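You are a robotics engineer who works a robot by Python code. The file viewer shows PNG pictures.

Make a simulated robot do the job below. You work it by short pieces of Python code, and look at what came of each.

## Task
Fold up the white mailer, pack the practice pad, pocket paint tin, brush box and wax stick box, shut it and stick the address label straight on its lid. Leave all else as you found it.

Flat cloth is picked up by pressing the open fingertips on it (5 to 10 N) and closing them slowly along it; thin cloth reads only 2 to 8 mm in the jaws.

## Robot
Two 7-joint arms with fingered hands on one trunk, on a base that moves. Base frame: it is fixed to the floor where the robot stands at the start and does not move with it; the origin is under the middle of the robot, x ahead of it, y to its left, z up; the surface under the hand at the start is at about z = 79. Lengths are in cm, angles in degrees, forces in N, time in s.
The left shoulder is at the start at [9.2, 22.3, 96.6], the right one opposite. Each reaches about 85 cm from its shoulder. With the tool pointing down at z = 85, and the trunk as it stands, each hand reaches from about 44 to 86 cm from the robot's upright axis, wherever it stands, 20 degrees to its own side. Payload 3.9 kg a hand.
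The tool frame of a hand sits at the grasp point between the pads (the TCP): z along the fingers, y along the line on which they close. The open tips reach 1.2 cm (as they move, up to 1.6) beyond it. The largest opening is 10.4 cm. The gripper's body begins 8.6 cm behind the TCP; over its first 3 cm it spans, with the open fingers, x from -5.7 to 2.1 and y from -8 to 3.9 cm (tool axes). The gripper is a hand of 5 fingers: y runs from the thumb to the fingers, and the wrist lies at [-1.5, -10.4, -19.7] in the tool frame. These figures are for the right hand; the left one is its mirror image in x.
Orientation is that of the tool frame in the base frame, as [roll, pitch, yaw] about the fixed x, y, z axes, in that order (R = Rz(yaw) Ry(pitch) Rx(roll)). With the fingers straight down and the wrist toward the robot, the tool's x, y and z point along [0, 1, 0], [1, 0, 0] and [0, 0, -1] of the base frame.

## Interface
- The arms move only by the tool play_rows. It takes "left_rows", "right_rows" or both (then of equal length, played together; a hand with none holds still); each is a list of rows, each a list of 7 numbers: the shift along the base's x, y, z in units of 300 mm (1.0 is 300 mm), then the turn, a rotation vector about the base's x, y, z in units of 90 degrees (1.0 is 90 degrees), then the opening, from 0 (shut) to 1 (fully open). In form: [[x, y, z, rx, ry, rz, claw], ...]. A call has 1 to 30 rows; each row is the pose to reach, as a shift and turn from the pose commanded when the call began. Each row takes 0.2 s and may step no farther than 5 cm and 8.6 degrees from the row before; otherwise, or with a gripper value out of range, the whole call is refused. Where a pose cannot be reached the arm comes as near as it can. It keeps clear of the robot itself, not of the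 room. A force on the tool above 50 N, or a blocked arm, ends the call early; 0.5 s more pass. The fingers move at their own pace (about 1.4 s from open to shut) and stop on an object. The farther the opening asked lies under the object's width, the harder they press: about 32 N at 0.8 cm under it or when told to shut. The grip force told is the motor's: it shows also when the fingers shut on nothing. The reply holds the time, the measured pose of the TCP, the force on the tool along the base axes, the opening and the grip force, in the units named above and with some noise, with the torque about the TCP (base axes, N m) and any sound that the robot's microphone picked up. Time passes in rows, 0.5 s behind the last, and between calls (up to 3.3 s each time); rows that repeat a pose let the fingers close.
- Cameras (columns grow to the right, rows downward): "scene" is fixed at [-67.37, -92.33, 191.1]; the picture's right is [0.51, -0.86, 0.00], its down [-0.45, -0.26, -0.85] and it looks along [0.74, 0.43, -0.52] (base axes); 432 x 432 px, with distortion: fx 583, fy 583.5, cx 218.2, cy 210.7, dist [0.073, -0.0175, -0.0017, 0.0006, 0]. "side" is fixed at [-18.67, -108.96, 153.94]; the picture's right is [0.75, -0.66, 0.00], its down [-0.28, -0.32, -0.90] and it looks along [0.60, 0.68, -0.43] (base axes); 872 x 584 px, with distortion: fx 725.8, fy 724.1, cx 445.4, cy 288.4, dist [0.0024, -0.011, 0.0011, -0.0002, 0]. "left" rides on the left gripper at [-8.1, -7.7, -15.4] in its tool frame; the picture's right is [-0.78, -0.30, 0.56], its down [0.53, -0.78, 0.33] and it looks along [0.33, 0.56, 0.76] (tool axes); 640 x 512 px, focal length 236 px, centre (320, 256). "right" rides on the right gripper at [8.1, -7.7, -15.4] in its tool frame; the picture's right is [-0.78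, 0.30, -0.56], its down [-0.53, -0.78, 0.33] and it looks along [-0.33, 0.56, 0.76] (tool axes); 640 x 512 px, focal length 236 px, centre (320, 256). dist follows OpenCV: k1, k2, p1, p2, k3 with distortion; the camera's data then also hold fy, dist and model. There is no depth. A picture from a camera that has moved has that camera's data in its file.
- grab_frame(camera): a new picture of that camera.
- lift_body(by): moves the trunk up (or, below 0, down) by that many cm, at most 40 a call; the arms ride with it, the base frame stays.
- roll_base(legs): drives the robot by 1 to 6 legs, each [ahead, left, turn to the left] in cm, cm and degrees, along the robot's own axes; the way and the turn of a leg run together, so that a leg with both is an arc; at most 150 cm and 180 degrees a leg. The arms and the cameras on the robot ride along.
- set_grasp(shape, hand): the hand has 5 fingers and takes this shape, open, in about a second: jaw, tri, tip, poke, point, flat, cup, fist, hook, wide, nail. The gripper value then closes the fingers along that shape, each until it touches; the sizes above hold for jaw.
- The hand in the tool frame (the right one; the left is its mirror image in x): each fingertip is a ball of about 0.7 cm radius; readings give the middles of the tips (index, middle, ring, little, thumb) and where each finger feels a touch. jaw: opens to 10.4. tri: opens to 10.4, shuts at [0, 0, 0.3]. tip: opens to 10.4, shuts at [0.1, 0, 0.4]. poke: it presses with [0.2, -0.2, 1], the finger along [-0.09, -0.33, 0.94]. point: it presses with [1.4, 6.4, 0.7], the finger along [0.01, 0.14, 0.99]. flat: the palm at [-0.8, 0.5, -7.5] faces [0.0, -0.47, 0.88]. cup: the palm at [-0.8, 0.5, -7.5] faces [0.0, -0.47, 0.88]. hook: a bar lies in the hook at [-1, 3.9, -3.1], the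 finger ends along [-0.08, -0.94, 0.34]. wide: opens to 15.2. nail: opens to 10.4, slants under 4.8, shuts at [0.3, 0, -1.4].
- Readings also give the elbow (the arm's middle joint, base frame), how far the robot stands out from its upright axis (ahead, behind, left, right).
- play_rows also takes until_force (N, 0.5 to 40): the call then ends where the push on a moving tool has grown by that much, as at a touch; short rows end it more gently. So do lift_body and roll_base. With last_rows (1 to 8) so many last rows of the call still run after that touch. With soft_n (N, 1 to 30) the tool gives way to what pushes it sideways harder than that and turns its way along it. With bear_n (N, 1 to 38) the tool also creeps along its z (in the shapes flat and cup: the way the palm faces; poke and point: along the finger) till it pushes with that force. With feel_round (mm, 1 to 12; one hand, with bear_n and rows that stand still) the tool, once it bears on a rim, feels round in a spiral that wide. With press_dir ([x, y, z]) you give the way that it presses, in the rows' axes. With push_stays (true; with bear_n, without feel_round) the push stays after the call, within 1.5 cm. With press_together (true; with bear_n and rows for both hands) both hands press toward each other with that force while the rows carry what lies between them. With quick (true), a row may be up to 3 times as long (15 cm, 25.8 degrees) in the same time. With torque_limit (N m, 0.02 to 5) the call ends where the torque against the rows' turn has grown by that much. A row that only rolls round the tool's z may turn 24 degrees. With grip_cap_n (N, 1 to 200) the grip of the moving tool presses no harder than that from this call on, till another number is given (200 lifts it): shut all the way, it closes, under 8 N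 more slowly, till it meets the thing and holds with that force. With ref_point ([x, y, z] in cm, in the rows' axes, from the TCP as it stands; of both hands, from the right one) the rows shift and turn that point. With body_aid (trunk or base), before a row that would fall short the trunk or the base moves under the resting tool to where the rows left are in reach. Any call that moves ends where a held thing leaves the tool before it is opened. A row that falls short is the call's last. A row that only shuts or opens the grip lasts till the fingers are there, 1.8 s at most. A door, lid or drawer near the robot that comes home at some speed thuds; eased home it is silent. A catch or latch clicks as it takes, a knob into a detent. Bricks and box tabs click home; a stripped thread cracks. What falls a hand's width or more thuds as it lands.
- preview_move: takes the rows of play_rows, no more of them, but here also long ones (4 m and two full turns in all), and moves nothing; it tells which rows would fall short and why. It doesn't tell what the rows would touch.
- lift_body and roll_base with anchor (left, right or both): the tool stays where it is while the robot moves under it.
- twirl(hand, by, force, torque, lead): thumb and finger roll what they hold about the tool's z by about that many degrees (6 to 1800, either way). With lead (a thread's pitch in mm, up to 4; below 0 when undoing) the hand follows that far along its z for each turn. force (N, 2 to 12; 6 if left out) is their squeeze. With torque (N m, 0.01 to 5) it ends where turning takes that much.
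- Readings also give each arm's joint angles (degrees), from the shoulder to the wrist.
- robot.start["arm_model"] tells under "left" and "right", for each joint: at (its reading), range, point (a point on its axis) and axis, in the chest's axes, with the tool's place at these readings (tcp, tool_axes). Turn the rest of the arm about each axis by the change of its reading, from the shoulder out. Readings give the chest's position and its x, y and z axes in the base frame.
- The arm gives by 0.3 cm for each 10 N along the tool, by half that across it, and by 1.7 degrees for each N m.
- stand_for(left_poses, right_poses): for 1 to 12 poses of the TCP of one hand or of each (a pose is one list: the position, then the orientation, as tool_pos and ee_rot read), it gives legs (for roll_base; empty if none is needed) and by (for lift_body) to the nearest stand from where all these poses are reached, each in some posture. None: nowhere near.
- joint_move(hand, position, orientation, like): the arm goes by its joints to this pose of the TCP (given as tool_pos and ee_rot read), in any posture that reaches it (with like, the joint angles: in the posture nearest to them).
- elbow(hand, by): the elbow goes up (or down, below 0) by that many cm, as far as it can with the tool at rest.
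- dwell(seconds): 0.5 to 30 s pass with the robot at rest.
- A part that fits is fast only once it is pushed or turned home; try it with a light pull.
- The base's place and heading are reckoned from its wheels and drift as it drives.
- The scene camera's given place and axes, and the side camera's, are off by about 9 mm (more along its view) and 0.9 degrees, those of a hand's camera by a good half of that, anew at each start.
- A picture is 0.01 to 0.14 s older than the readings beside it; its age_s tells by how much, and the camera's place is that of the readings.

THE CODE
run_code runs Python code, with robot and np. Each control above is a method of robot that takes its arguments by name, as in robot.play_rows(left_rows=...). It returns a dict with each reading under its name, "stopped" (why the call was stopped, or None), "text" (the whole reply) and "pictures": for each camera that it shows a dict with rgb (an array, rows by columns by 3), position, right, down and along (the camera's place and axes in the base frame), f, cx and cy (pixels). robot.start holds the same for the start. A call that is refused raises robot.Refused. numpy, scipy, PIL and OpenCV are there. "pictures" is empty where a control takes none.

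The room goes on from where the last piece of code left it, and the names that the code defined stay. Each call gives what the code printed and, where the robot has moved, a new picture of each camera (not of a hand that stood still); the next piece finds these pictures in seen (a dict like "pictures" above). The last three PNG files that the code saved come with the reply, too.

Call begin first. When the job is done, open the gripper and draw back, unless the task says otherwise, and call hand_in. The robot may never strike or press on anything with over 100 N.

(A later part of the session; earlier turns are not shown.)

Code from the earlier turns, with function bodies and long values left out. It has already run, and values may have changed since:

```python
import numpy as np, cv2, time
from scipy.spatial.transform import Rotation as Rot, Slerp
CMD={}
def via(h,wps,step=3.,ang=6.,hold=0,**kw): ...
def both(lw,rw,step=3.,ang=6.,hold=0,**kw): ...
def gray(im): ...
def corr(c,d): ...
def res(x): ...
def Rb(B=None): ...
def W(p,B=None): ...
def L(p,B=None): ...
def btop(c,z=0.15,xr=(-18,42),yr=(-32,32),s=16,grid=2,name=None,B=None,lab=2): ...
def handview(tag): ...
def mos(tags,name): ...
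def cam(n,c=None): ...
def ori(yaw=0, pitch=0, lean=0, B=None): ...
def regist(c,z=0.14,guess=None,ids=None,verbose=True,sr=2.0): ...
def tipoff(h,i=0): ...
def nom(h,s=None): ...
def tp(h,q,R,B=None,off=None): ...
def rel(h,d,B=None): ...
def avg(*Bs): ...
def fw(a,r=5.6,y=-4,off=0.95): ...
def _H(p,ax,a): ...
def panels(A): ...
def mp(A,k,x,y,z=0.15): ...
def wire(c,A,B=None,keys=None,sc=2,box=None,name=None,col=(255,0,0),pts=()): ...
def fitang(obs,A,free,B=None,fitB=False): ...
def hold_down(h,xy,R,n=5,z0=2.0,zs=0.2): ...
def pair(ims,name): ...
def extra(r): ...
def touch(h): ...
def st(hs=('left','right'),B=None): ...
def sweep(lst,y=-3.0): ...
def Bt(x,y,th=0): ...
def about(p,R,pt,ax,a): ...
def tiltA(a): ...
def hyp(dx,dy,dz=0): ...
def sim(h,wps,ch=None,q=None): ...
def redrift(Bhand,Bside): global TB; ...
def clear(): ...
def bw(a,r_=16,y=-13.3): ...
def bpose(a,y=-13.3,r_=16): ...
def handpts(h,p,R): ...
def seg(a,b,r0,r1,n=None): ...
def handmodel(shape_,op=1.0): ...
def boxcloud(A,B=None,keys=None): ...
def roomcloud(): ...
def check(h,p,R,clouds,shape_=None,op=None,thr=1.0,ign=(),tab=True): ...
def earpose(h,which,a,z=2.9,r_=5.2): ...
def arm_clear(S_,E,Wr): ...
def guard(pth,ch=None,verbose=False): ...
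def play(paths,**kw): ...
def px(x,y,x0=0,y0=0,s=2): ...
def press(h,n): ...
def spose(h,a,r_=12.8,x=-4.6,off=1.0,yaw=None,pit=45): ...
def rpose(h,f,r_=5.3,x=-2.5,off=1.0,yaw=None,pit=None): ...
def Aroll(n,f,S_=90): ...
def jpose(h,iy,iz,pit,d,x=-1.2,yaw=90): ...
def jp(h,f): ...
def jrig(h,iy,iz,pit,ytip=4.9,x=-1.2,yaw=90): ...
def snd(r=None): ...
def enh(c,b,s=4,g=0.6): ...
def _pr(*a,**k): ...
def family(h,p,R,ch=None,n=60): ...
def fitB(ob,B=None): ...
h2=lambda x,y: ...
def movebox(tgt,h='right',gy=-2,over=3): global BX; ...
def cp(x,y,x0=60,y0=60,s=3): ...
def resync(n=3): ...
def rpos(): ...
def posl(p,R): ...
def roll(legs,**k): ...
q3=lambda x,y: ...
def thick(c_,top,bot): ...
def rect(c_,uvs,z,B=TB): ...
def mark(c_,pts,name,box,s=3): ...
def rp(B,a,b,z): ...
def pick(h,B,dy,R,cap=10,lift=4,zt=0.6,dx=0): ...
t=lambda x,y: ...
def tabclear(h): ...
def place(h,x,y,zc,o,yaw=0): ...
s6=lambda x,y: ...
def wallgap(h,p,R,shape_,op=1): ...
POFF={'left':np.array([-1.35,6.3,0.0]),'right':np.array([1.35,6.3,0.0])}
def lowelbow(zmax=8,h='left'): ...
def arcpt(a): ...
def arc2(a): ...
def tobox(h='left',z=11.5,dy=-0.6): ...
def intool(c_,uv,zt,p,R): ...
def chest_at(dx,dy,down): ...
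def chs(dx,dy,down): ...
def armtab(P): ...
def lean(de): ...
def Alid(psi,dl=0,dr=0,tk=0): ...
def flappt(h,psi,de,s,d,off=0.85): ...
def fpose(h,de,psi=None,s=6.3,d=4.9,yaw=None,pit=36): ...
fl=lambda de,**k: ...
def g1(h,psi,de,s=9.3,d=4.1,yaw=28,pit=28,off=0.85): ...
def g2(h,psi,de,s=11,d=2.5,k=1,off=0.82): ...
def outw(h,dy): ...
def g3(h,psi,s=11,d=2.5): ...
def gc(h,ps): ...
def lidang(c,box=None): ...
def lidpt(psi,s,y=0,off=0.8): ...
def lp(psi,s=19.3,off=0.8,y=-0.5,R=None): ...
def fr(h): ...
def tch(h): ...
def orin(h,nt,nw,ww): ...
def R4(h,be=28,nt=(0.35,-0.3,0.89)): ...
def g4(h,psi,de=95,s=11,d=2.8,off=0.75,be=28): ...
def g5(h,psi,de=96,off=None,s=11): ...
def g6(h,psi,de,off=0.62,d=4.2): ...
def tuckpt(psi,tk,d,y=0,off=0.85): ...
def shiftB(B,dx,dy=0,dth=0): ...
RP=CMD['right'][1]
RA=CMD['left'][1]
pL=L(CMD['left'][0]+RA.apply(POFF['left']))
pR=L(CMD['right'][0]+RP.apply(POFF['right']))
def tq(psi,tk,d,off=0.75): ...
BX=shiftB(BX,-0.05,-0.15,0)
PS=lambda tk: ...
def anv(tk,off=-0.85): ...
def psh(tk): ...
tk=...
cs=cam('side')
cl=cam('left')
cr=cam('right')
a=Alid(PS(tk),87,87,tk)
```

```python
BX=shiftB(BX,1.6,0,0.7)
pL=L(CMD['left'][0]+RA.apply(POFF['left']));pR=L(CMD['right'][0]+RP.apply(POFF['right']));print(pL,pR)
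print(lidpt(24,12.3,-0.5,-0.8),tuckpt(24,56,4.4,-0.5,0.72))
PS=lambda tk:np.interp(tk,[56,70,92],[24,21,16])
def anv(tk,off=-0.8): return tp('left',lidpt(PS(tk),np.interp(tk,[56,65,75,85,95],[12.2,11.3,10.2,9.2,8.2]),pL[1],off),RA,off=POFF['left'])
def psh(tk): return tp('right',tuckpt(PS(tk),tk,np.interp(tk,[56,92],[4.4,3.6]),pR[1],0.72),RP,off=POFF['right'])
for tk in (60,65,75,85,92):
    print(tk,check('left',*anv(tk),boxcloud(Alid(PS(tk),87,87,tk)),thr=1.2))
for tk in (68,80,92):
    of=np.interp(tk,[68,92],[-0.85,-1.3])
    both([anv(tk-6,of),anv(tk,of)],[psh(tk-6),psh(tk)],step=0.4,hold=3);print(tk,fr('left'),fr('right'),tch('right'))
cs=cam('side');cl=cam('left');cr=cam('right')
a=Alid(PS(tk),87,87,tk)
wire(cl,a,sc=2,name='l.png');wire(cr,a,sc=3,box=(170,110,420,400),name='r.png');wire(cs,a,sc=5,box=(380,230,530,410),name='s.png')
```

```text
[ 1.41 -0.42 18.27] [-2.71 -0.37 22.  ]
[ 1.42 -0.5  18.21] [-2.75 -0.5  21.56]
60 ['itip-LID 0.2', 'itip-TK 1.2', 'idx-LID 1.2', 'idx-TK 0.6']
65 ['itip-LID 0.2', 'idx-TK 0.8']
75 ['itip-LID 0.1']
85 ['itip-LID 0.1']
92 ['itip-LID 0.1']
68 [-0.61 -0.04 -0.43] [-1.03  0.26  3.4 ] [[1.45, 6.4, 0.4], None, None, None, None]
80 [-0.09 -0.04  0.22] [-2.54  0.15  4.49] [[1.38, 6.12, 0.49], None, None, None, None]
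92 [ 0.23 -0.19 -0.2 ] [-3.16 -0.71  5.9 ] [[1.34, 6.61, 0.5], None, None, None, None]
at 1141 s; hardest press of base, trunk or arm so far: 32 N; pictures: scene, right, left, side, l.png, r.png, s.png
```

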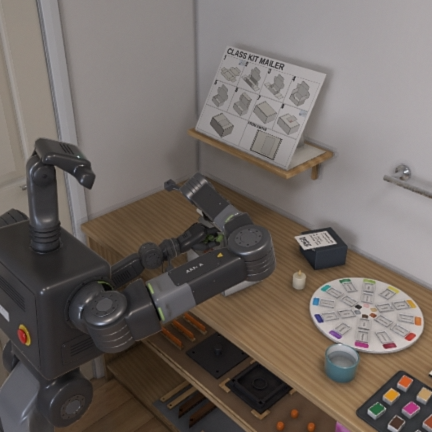

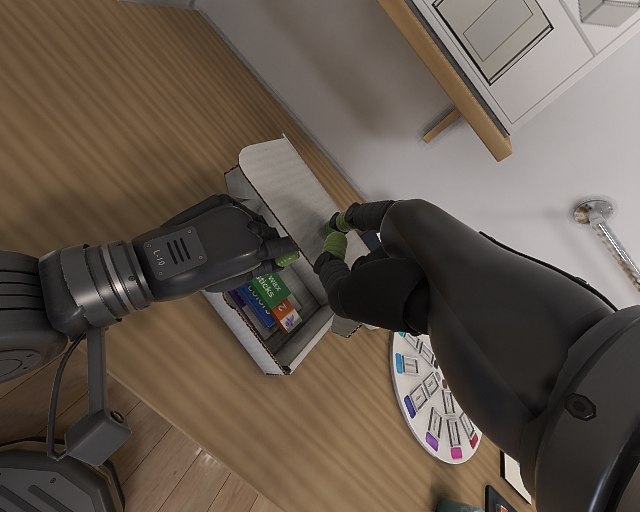

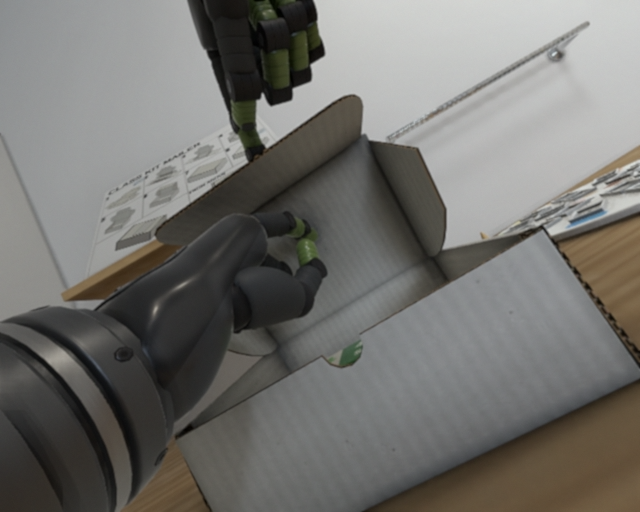

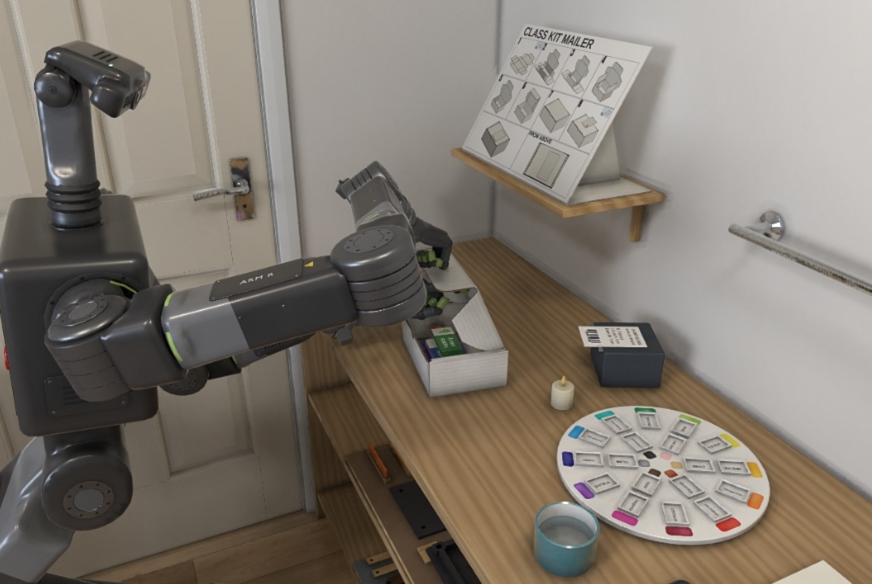

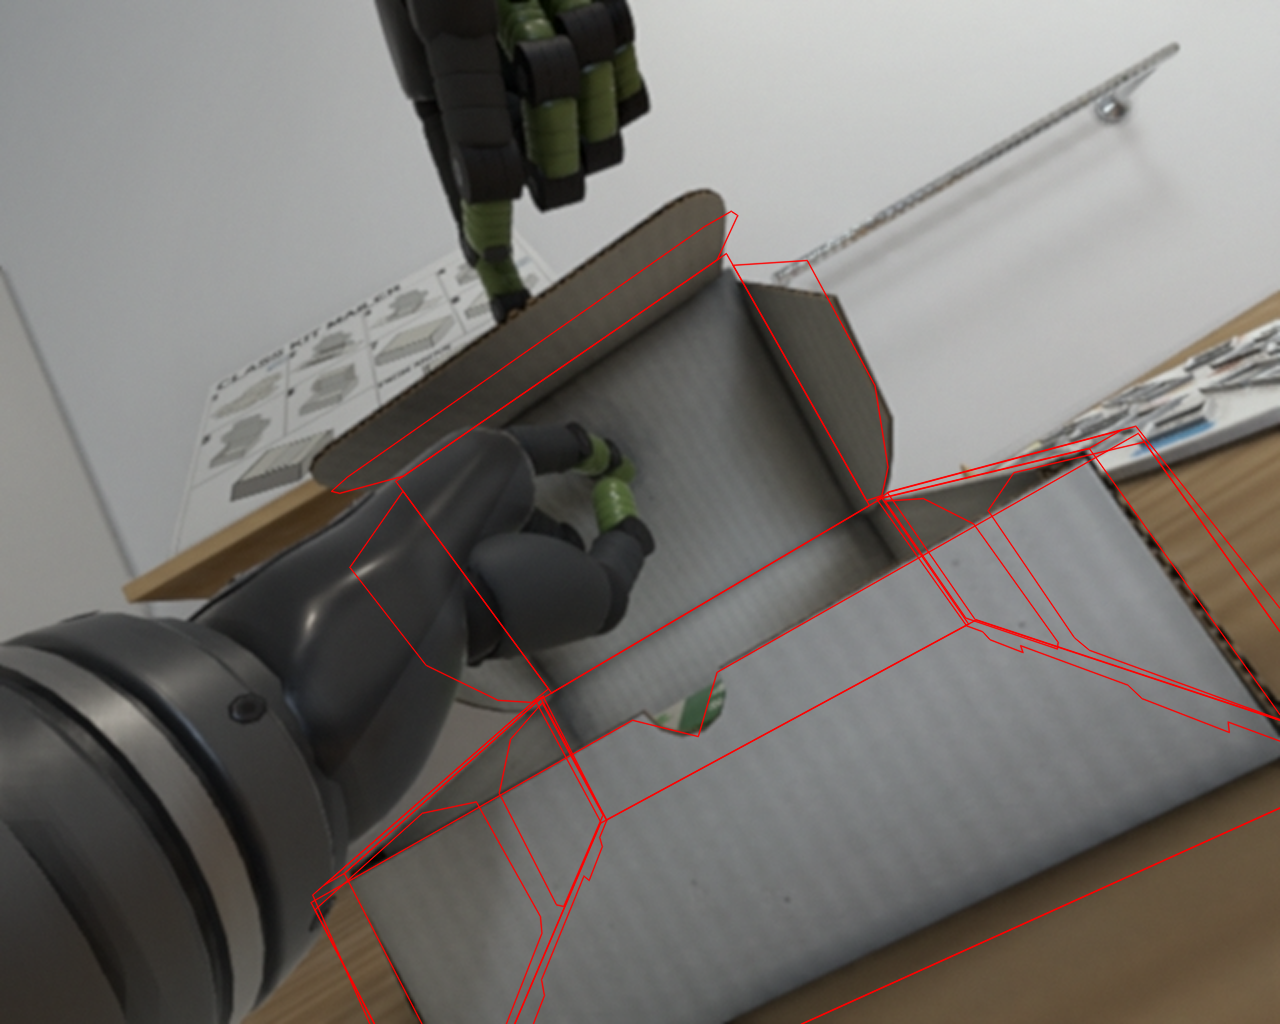

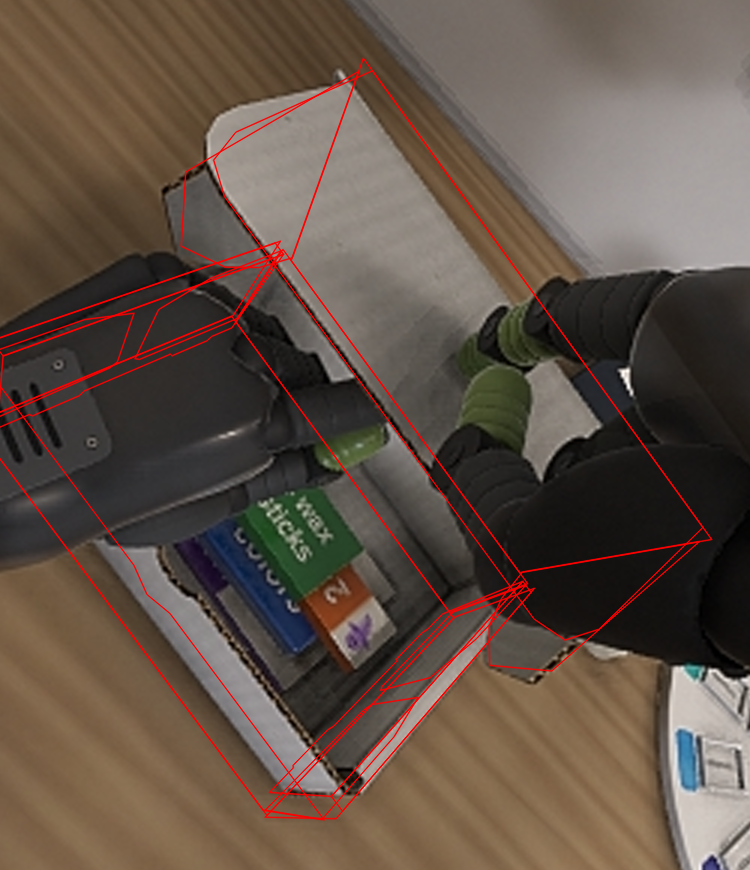

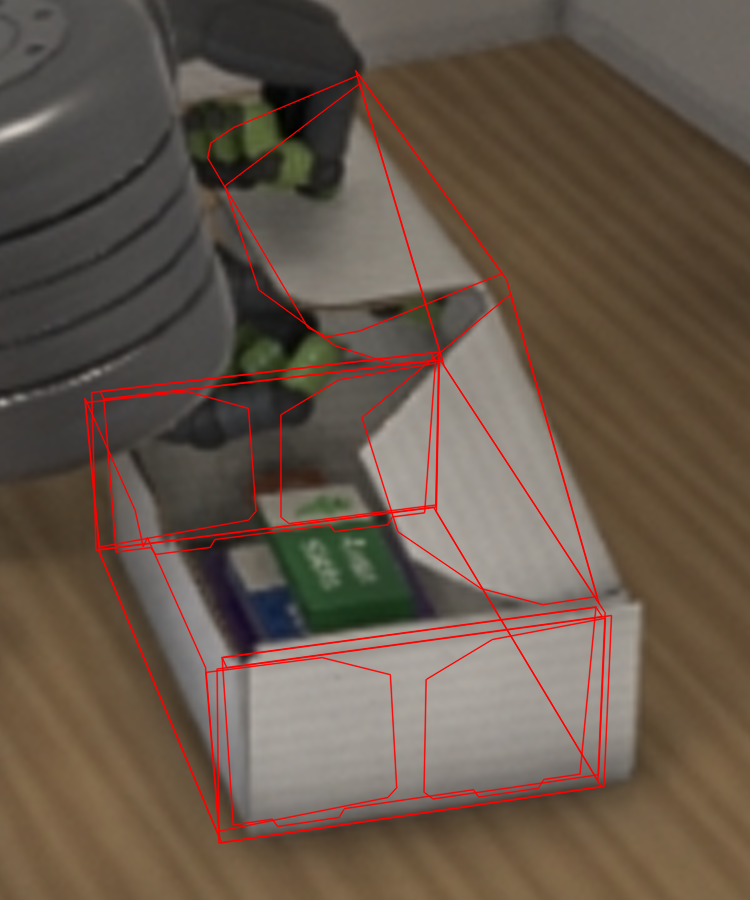

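```python
BX=shiftB(BX,1.25,0,0.3)
pL=L(CMD['left'][0]+RA.apply(POFF['left']));pR=L(CMD['right'][0]+RP.apply(POFF['right']));print(pL,pR)
RH=ori(-25,22)
wl=[tp('left',[-8,0.5,14],RA,off=POFF['left']),tp('left',[-9,8,13.5],ori(-22,40),off=POFF['left']),tp('left',[-5.8,10.6,10.5],RH,off=POFF['left'])]
c_=boxcloud(Alid(24,87,87,73))
for w in wl:print(check('left',*w,c_,thr=2))
sim('left',wl)
via('left',wl,step=2,hold=2)
st()
cs=cam('side');cl=cam('left');cr=cam('right')
a=Alid(24,87,87,73)
wire(cl,a,sc=2,name='l.png');wire(cr,a,sc=3,box=(130,110,420,400),name='r.png');wire(cs,a,sc=5,box=(380,230,530,410),name='s.png')
```

```text
[ 2.31 -0.43 15.11] [-1.61 -0.36 20.33]
[]
[]
[]
  left [  3.  10. -15. 117.  26. -13. -14.] err 0.0 elb [-54.   9.  -1.] wr [-27.   0.   8.]
  left [ 12.  35.  -8. 122.  48. -41.  -6.] err 0.01 elb [-49.  22.   5.] wr [-24.  11.  18.]
  left [ 30.  40. -15. 111.  56. -60.  -6.] err 0.0 elb [-42.  25.   9.] wr [-18.  13.  23.]
left tcp [-10.35  14.46   8.26] idx [-5.65 10.73 10.74] thb [-9.4  12.11 11.9 ] F [-0.1 -0.  -0.2] w 9.61 g 0.0 elb [-42.  24.   9.] q [ 29  40 -14 112  55 -60  -6] 
right tcp [-7.   -4.24 20.34] idx [-1.97 -0.22 20.58] thb [-5.08 -1.47 23.22] F [-2.5 -0.9  4.8] w 0.0 g 0.1 elb [-24. -51.  39.] q [110  21 -94  97  68 -70  65] touch: [[1.12, 6.72, 0.45], -, -, -, -]
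at 1145 s; hardest press of base, trunk or arm so far: 32 N; pictures: scene, left, side, l.png, r.png, s.png
```

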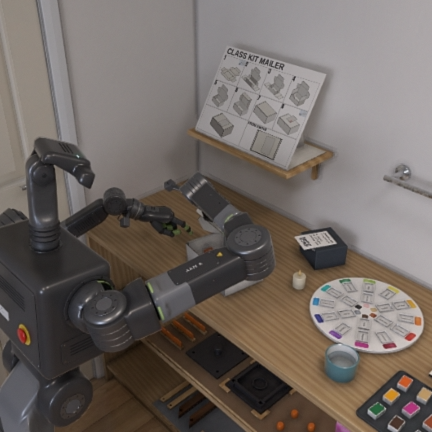

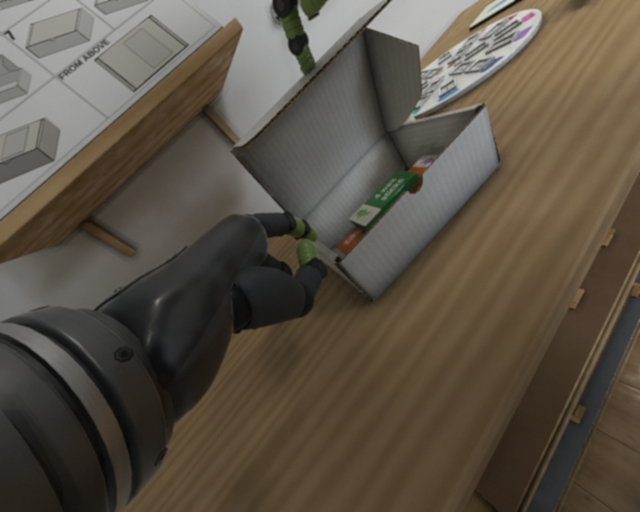

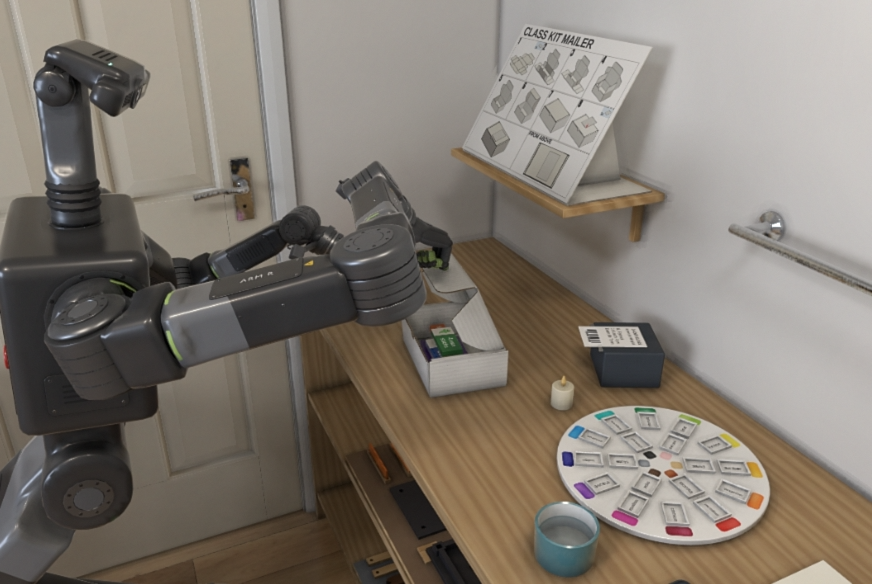

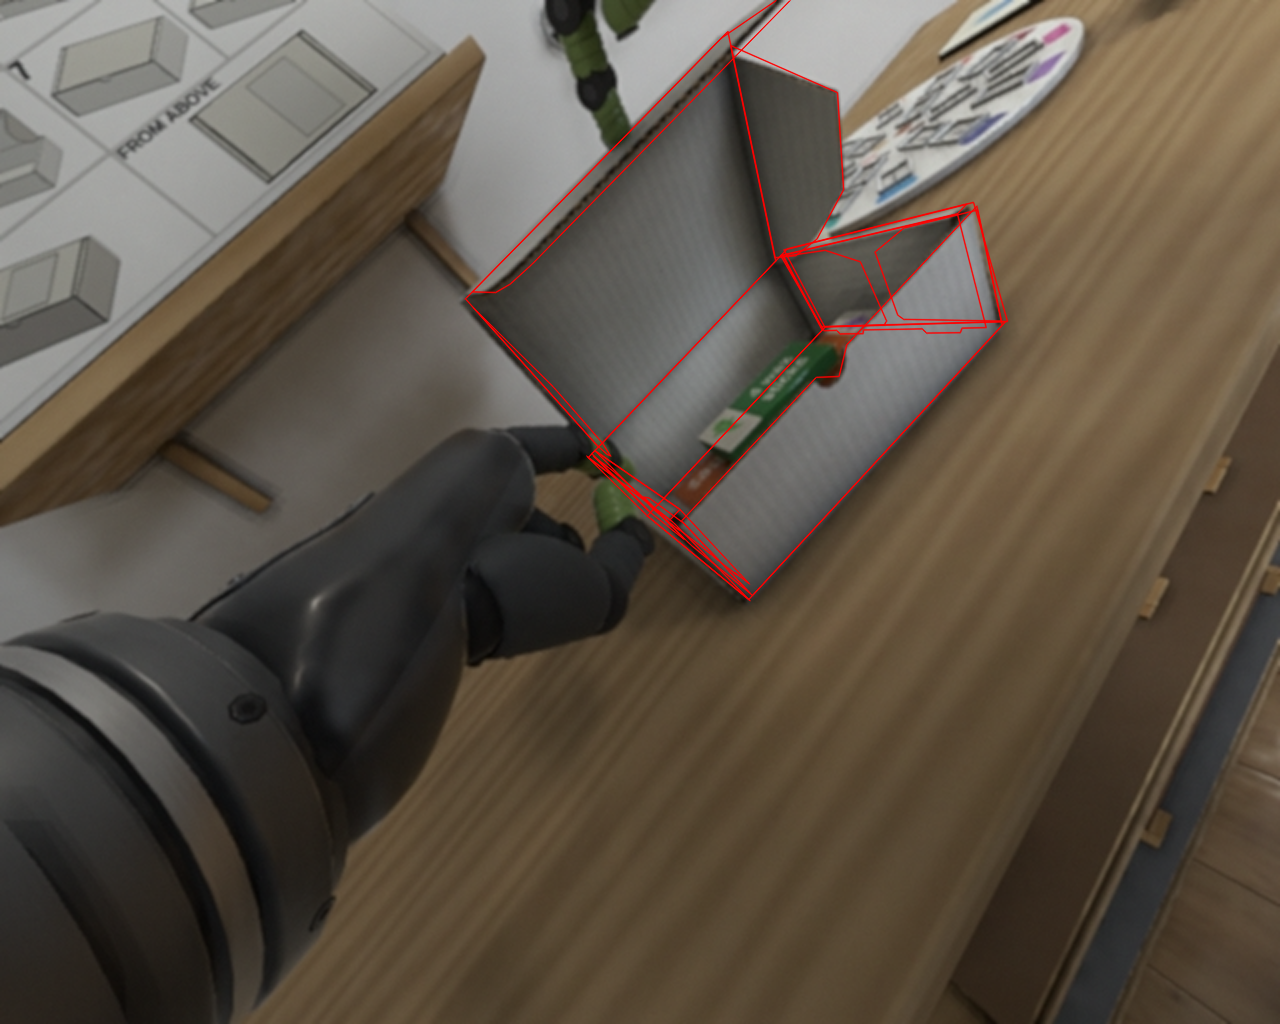

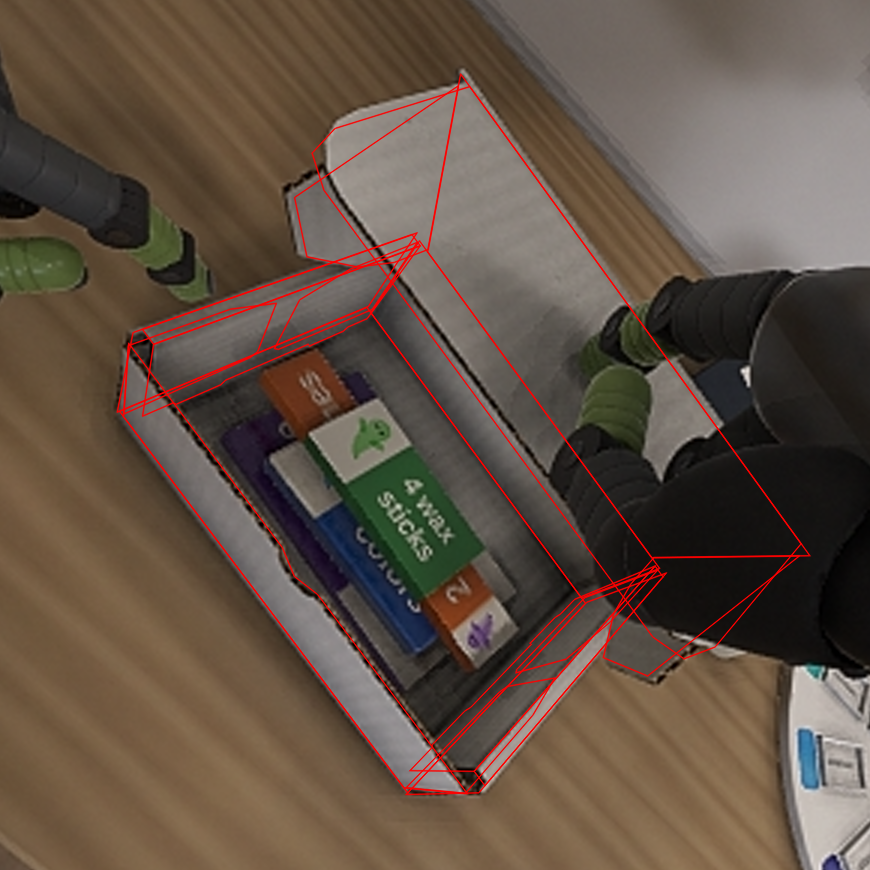

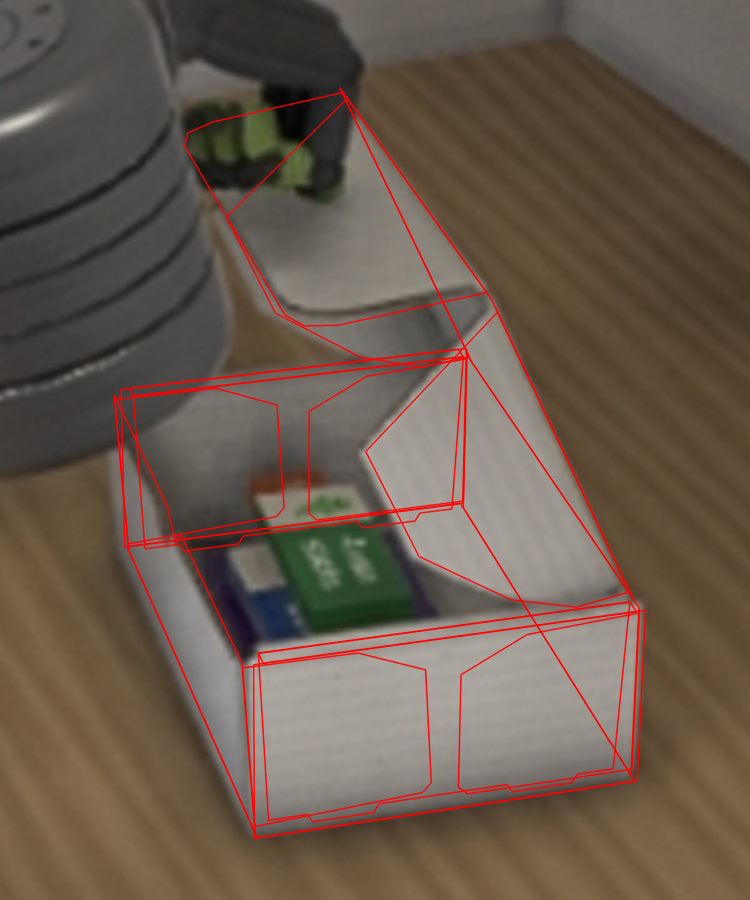

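```python
via('left',[tp('left',[-5.7,10.45,8.6],RH,off=POFF['left']),tp('left',[-5.7,10.45,8.0],RH,off=POFF['left'])],step=0.4,hold=3)
print(fr('left'),tch('left'))
press('left',7)
d0=pR-tuckpt(24,70,3.4,pR[1],0.72);print(d0)
def psh2(tk):
    k=(tk-70)/26
    return tp('right',tuckpt(24-3*k,tk,3.4-0.1*k,pR[1],0.72)+d0,Rot.from_rotvec(Rb(BX).apply([0,-36*min(1,k*1.3),0]),degrees=True)*RP,off=POFF['right'])
sim('right',[psh2(t) for t in(70,83,96)])
for tk in (83,96):
    via('right',[psh2(tk-8),psh2(tk-4),psh2(tk)],step=0.6,ang=4,hold=3);print(tk,fr('left'),fr('right'),tch('right'))
cs=cam('side');cl=cam('left');cr=cam('right')
a=Alid(21,87,87,96)
wire(cl,a,sc=2,name='l.png');wire(cr,a,sc=2,name='r.png');wire(cs,a,sc=5,box=(380,230,530,410),name='s.png')
```

```text
[-0.27  0.29  1.35] [[-1.49, 6.07, 0.53], None, None, None, None]
left tcp [-10.35  14.27   5.58] idx [-5.63 10.6   7.94] thb [-9.46 11.95  9.26] F [0.2 0.6 6.3] w 0.0 g 0.1 elb [-44.  24.   8.] q [ 26  39 -15 111  54 -56  -8] touch: [[-1.48, 6.19, 0.41], -, -, -, -]
[ 0.38  0.   -0.24]
  right [109.  21. -94.  95.  69. -70.  64.] err 0.02 elb [-24. -50.  39.] wr [-14. -22.  39.]
  right [ 108.   20. -104.  109.   35.  -73.   84.] err 0.0 elb [-24. -50.  38.] wr [-20. -21.  32.]
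  right [ 104.   18. -110.  111.   17.  -79.   91.] err 0.0 elb [-23. -49.  36.] wr [-22. -21.  26.]
83 [1.1  0.04 6.52] [-2.52 -0.53  4.45] [[1.4, 6.27, 0.5], None, None, None, None]
96 [ 1.25 -0.11  6.9 ] [-2.05 -0.56  4.58] [[1.37, 6.22, 0.52], None, None, None, None]
at 1156 s; hardest press of base, trunk or arm so far: 32 N; pictures: scene, right, left, side, l.png, r.png, s.png
```

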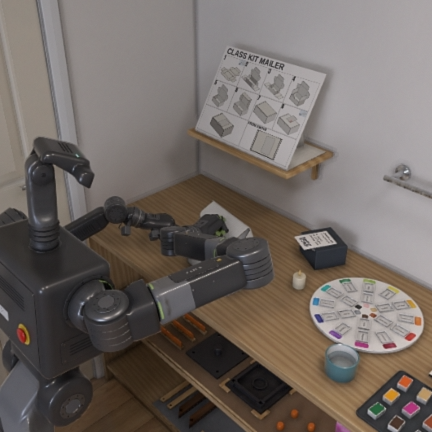

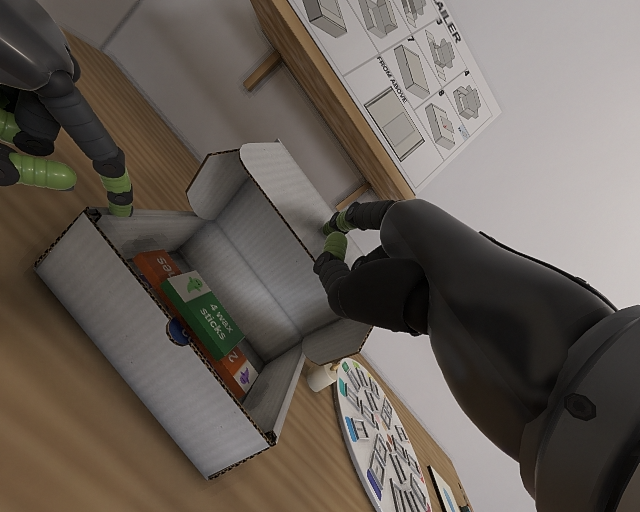

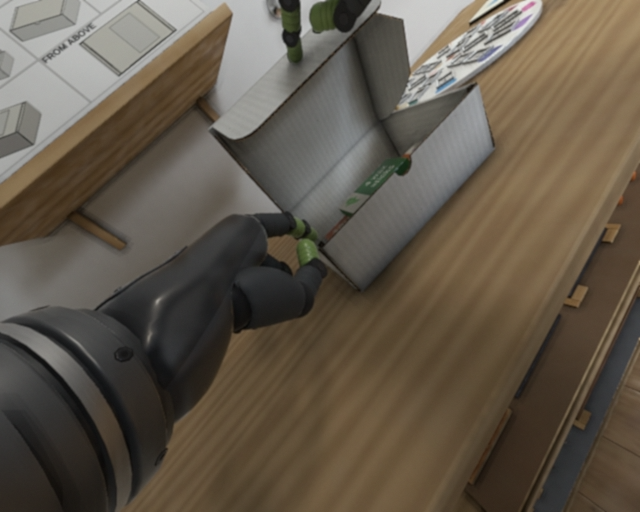

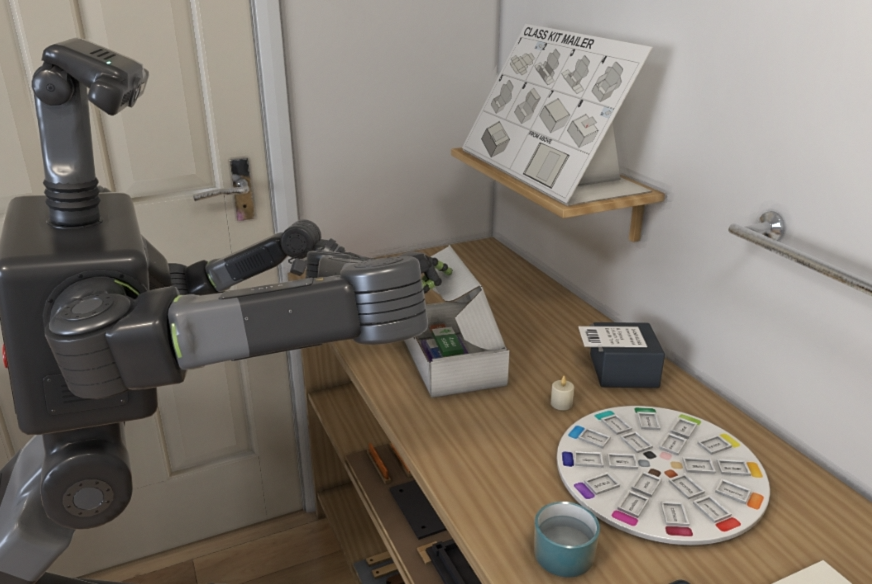

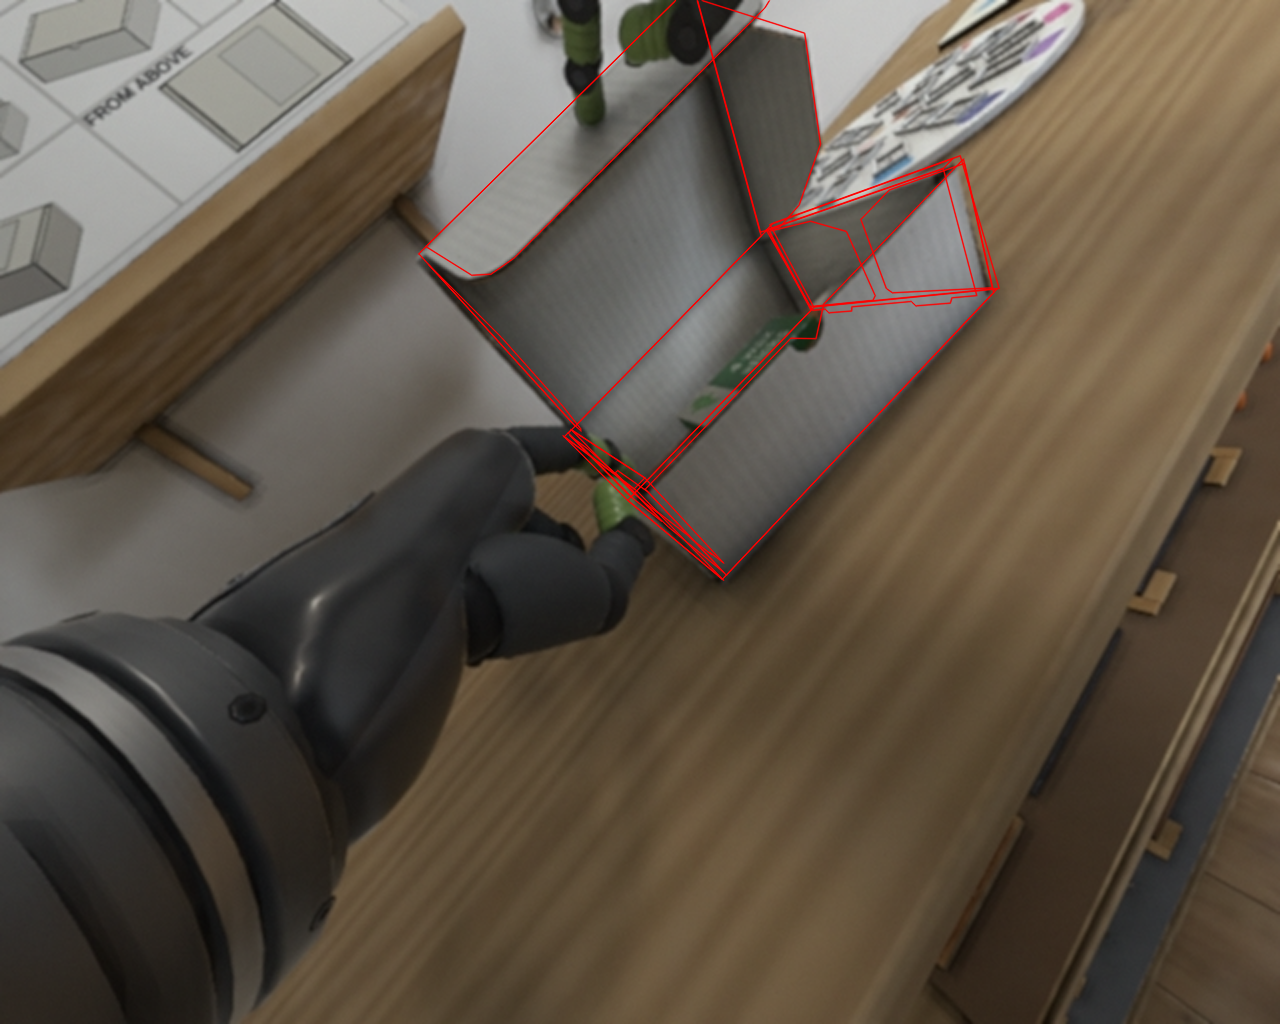

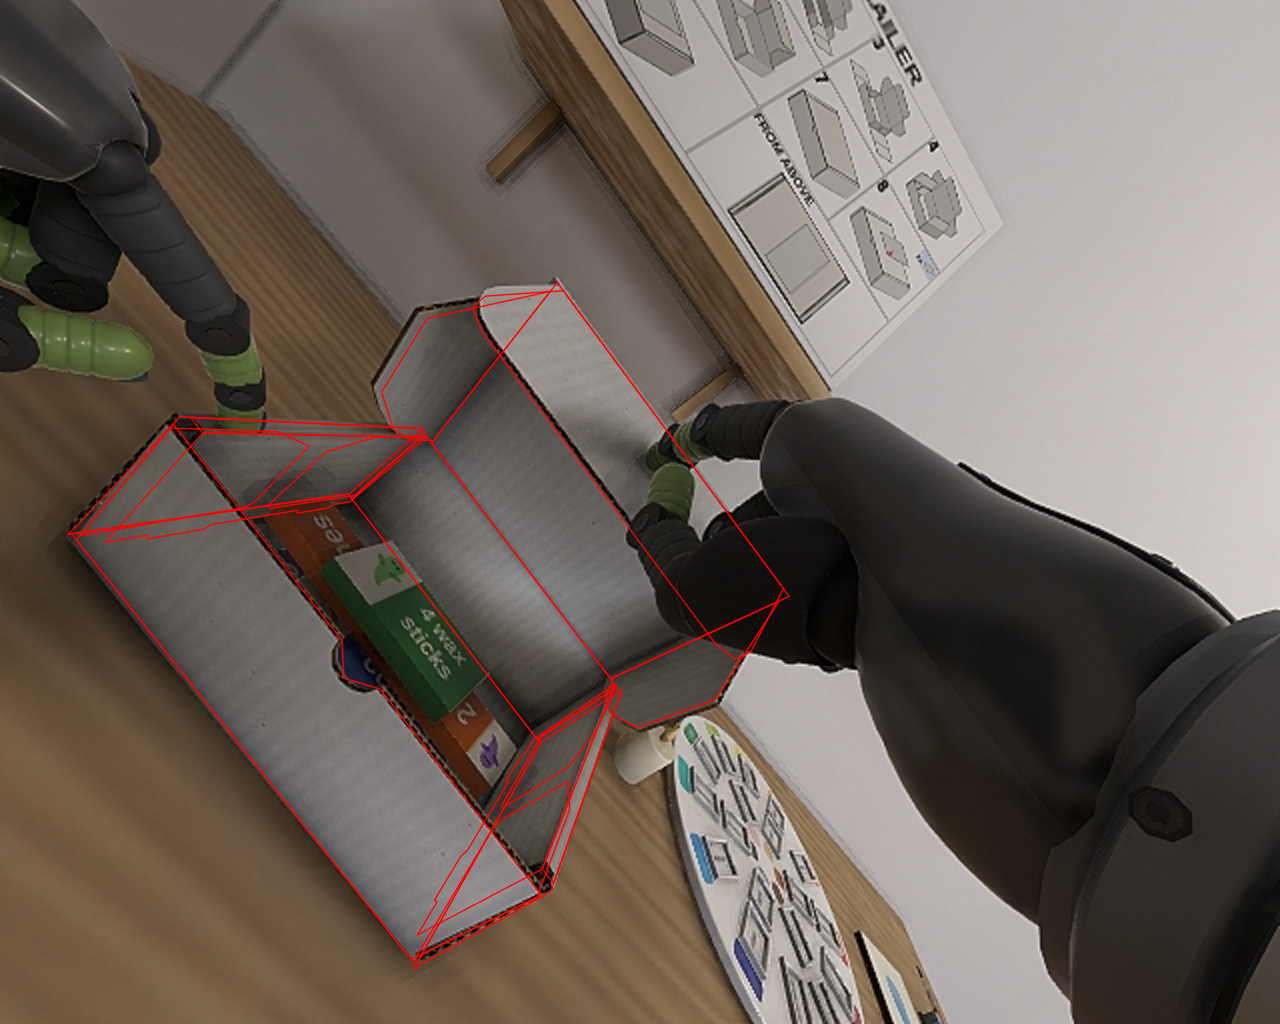

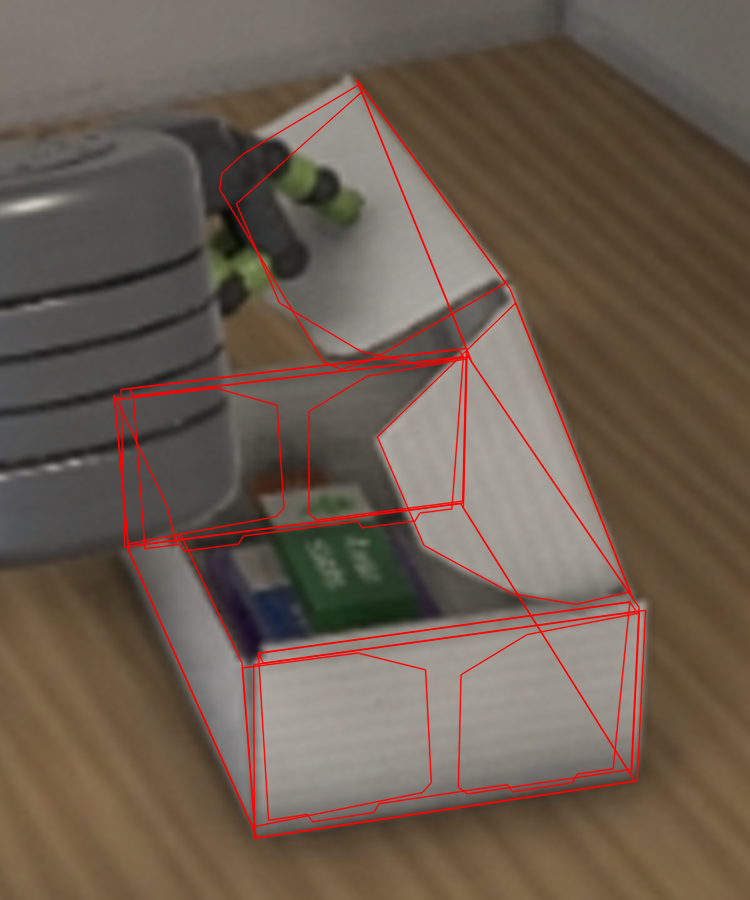

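```python
RP=ori(25,0)
R1=CMD['right'][1]
def tq(psi,tk,d,off=0.72,R=None): return tp('right',tuckpt(psi,tk,d,-0.3,off),R1 if R is None else R,off=POFF['right'])
via('right',[tq(22,84,3.4),tq(22,72,3.5),tq(21,66,3.5,2.5)],step=0.7)
via('left',[tp('left',[-5.7,10.6,11],RH,off=POFF['left']),tp('left',[-12,13,13],ori(-25,35),off=POFF['left'])],step=1.5)
via('right',[tp('right',[2,-0.3,24.5],RP,off=POFF['right'])],step=2,hold=2)
st()
cs=cam('side');cl=cam('left');cr=cam('right')
a=Alid(19,87,87,70)
wire(cl,a,sc=2,name='l.png');wire(cr,a,sc=3,box=(130,110,420,430),name='r.png');wire(cs,a,sc=5,box=(380,230,530,410),name='s.png')
```

```text
left tcp [-16.08  16.48   9.39] idx [-12.13  13.05  13.03] thb [-15.94  14.48  13.35] F [0.1 0.1 0.1] w 9.61 g 0.0 elb [-52.  27.   9.] q [  6  45   1 122  66 -43 -15] 
right tcp [-3.2  -4.29 24.57] idx [ 1.93 -0.45 24.57] thb [-1.11 -1.5  27.31] F [ 0.1 -0.1 -0.2] w 9.59 g 0.0 elb [-24. -49.  41.] q [112  18 -91  84  76 -73  54]
at 1162 s; hardest press of base, trunk or arm so far: 32 N; pictures: scene, right, left, side, l.png, r.png, s.png
```

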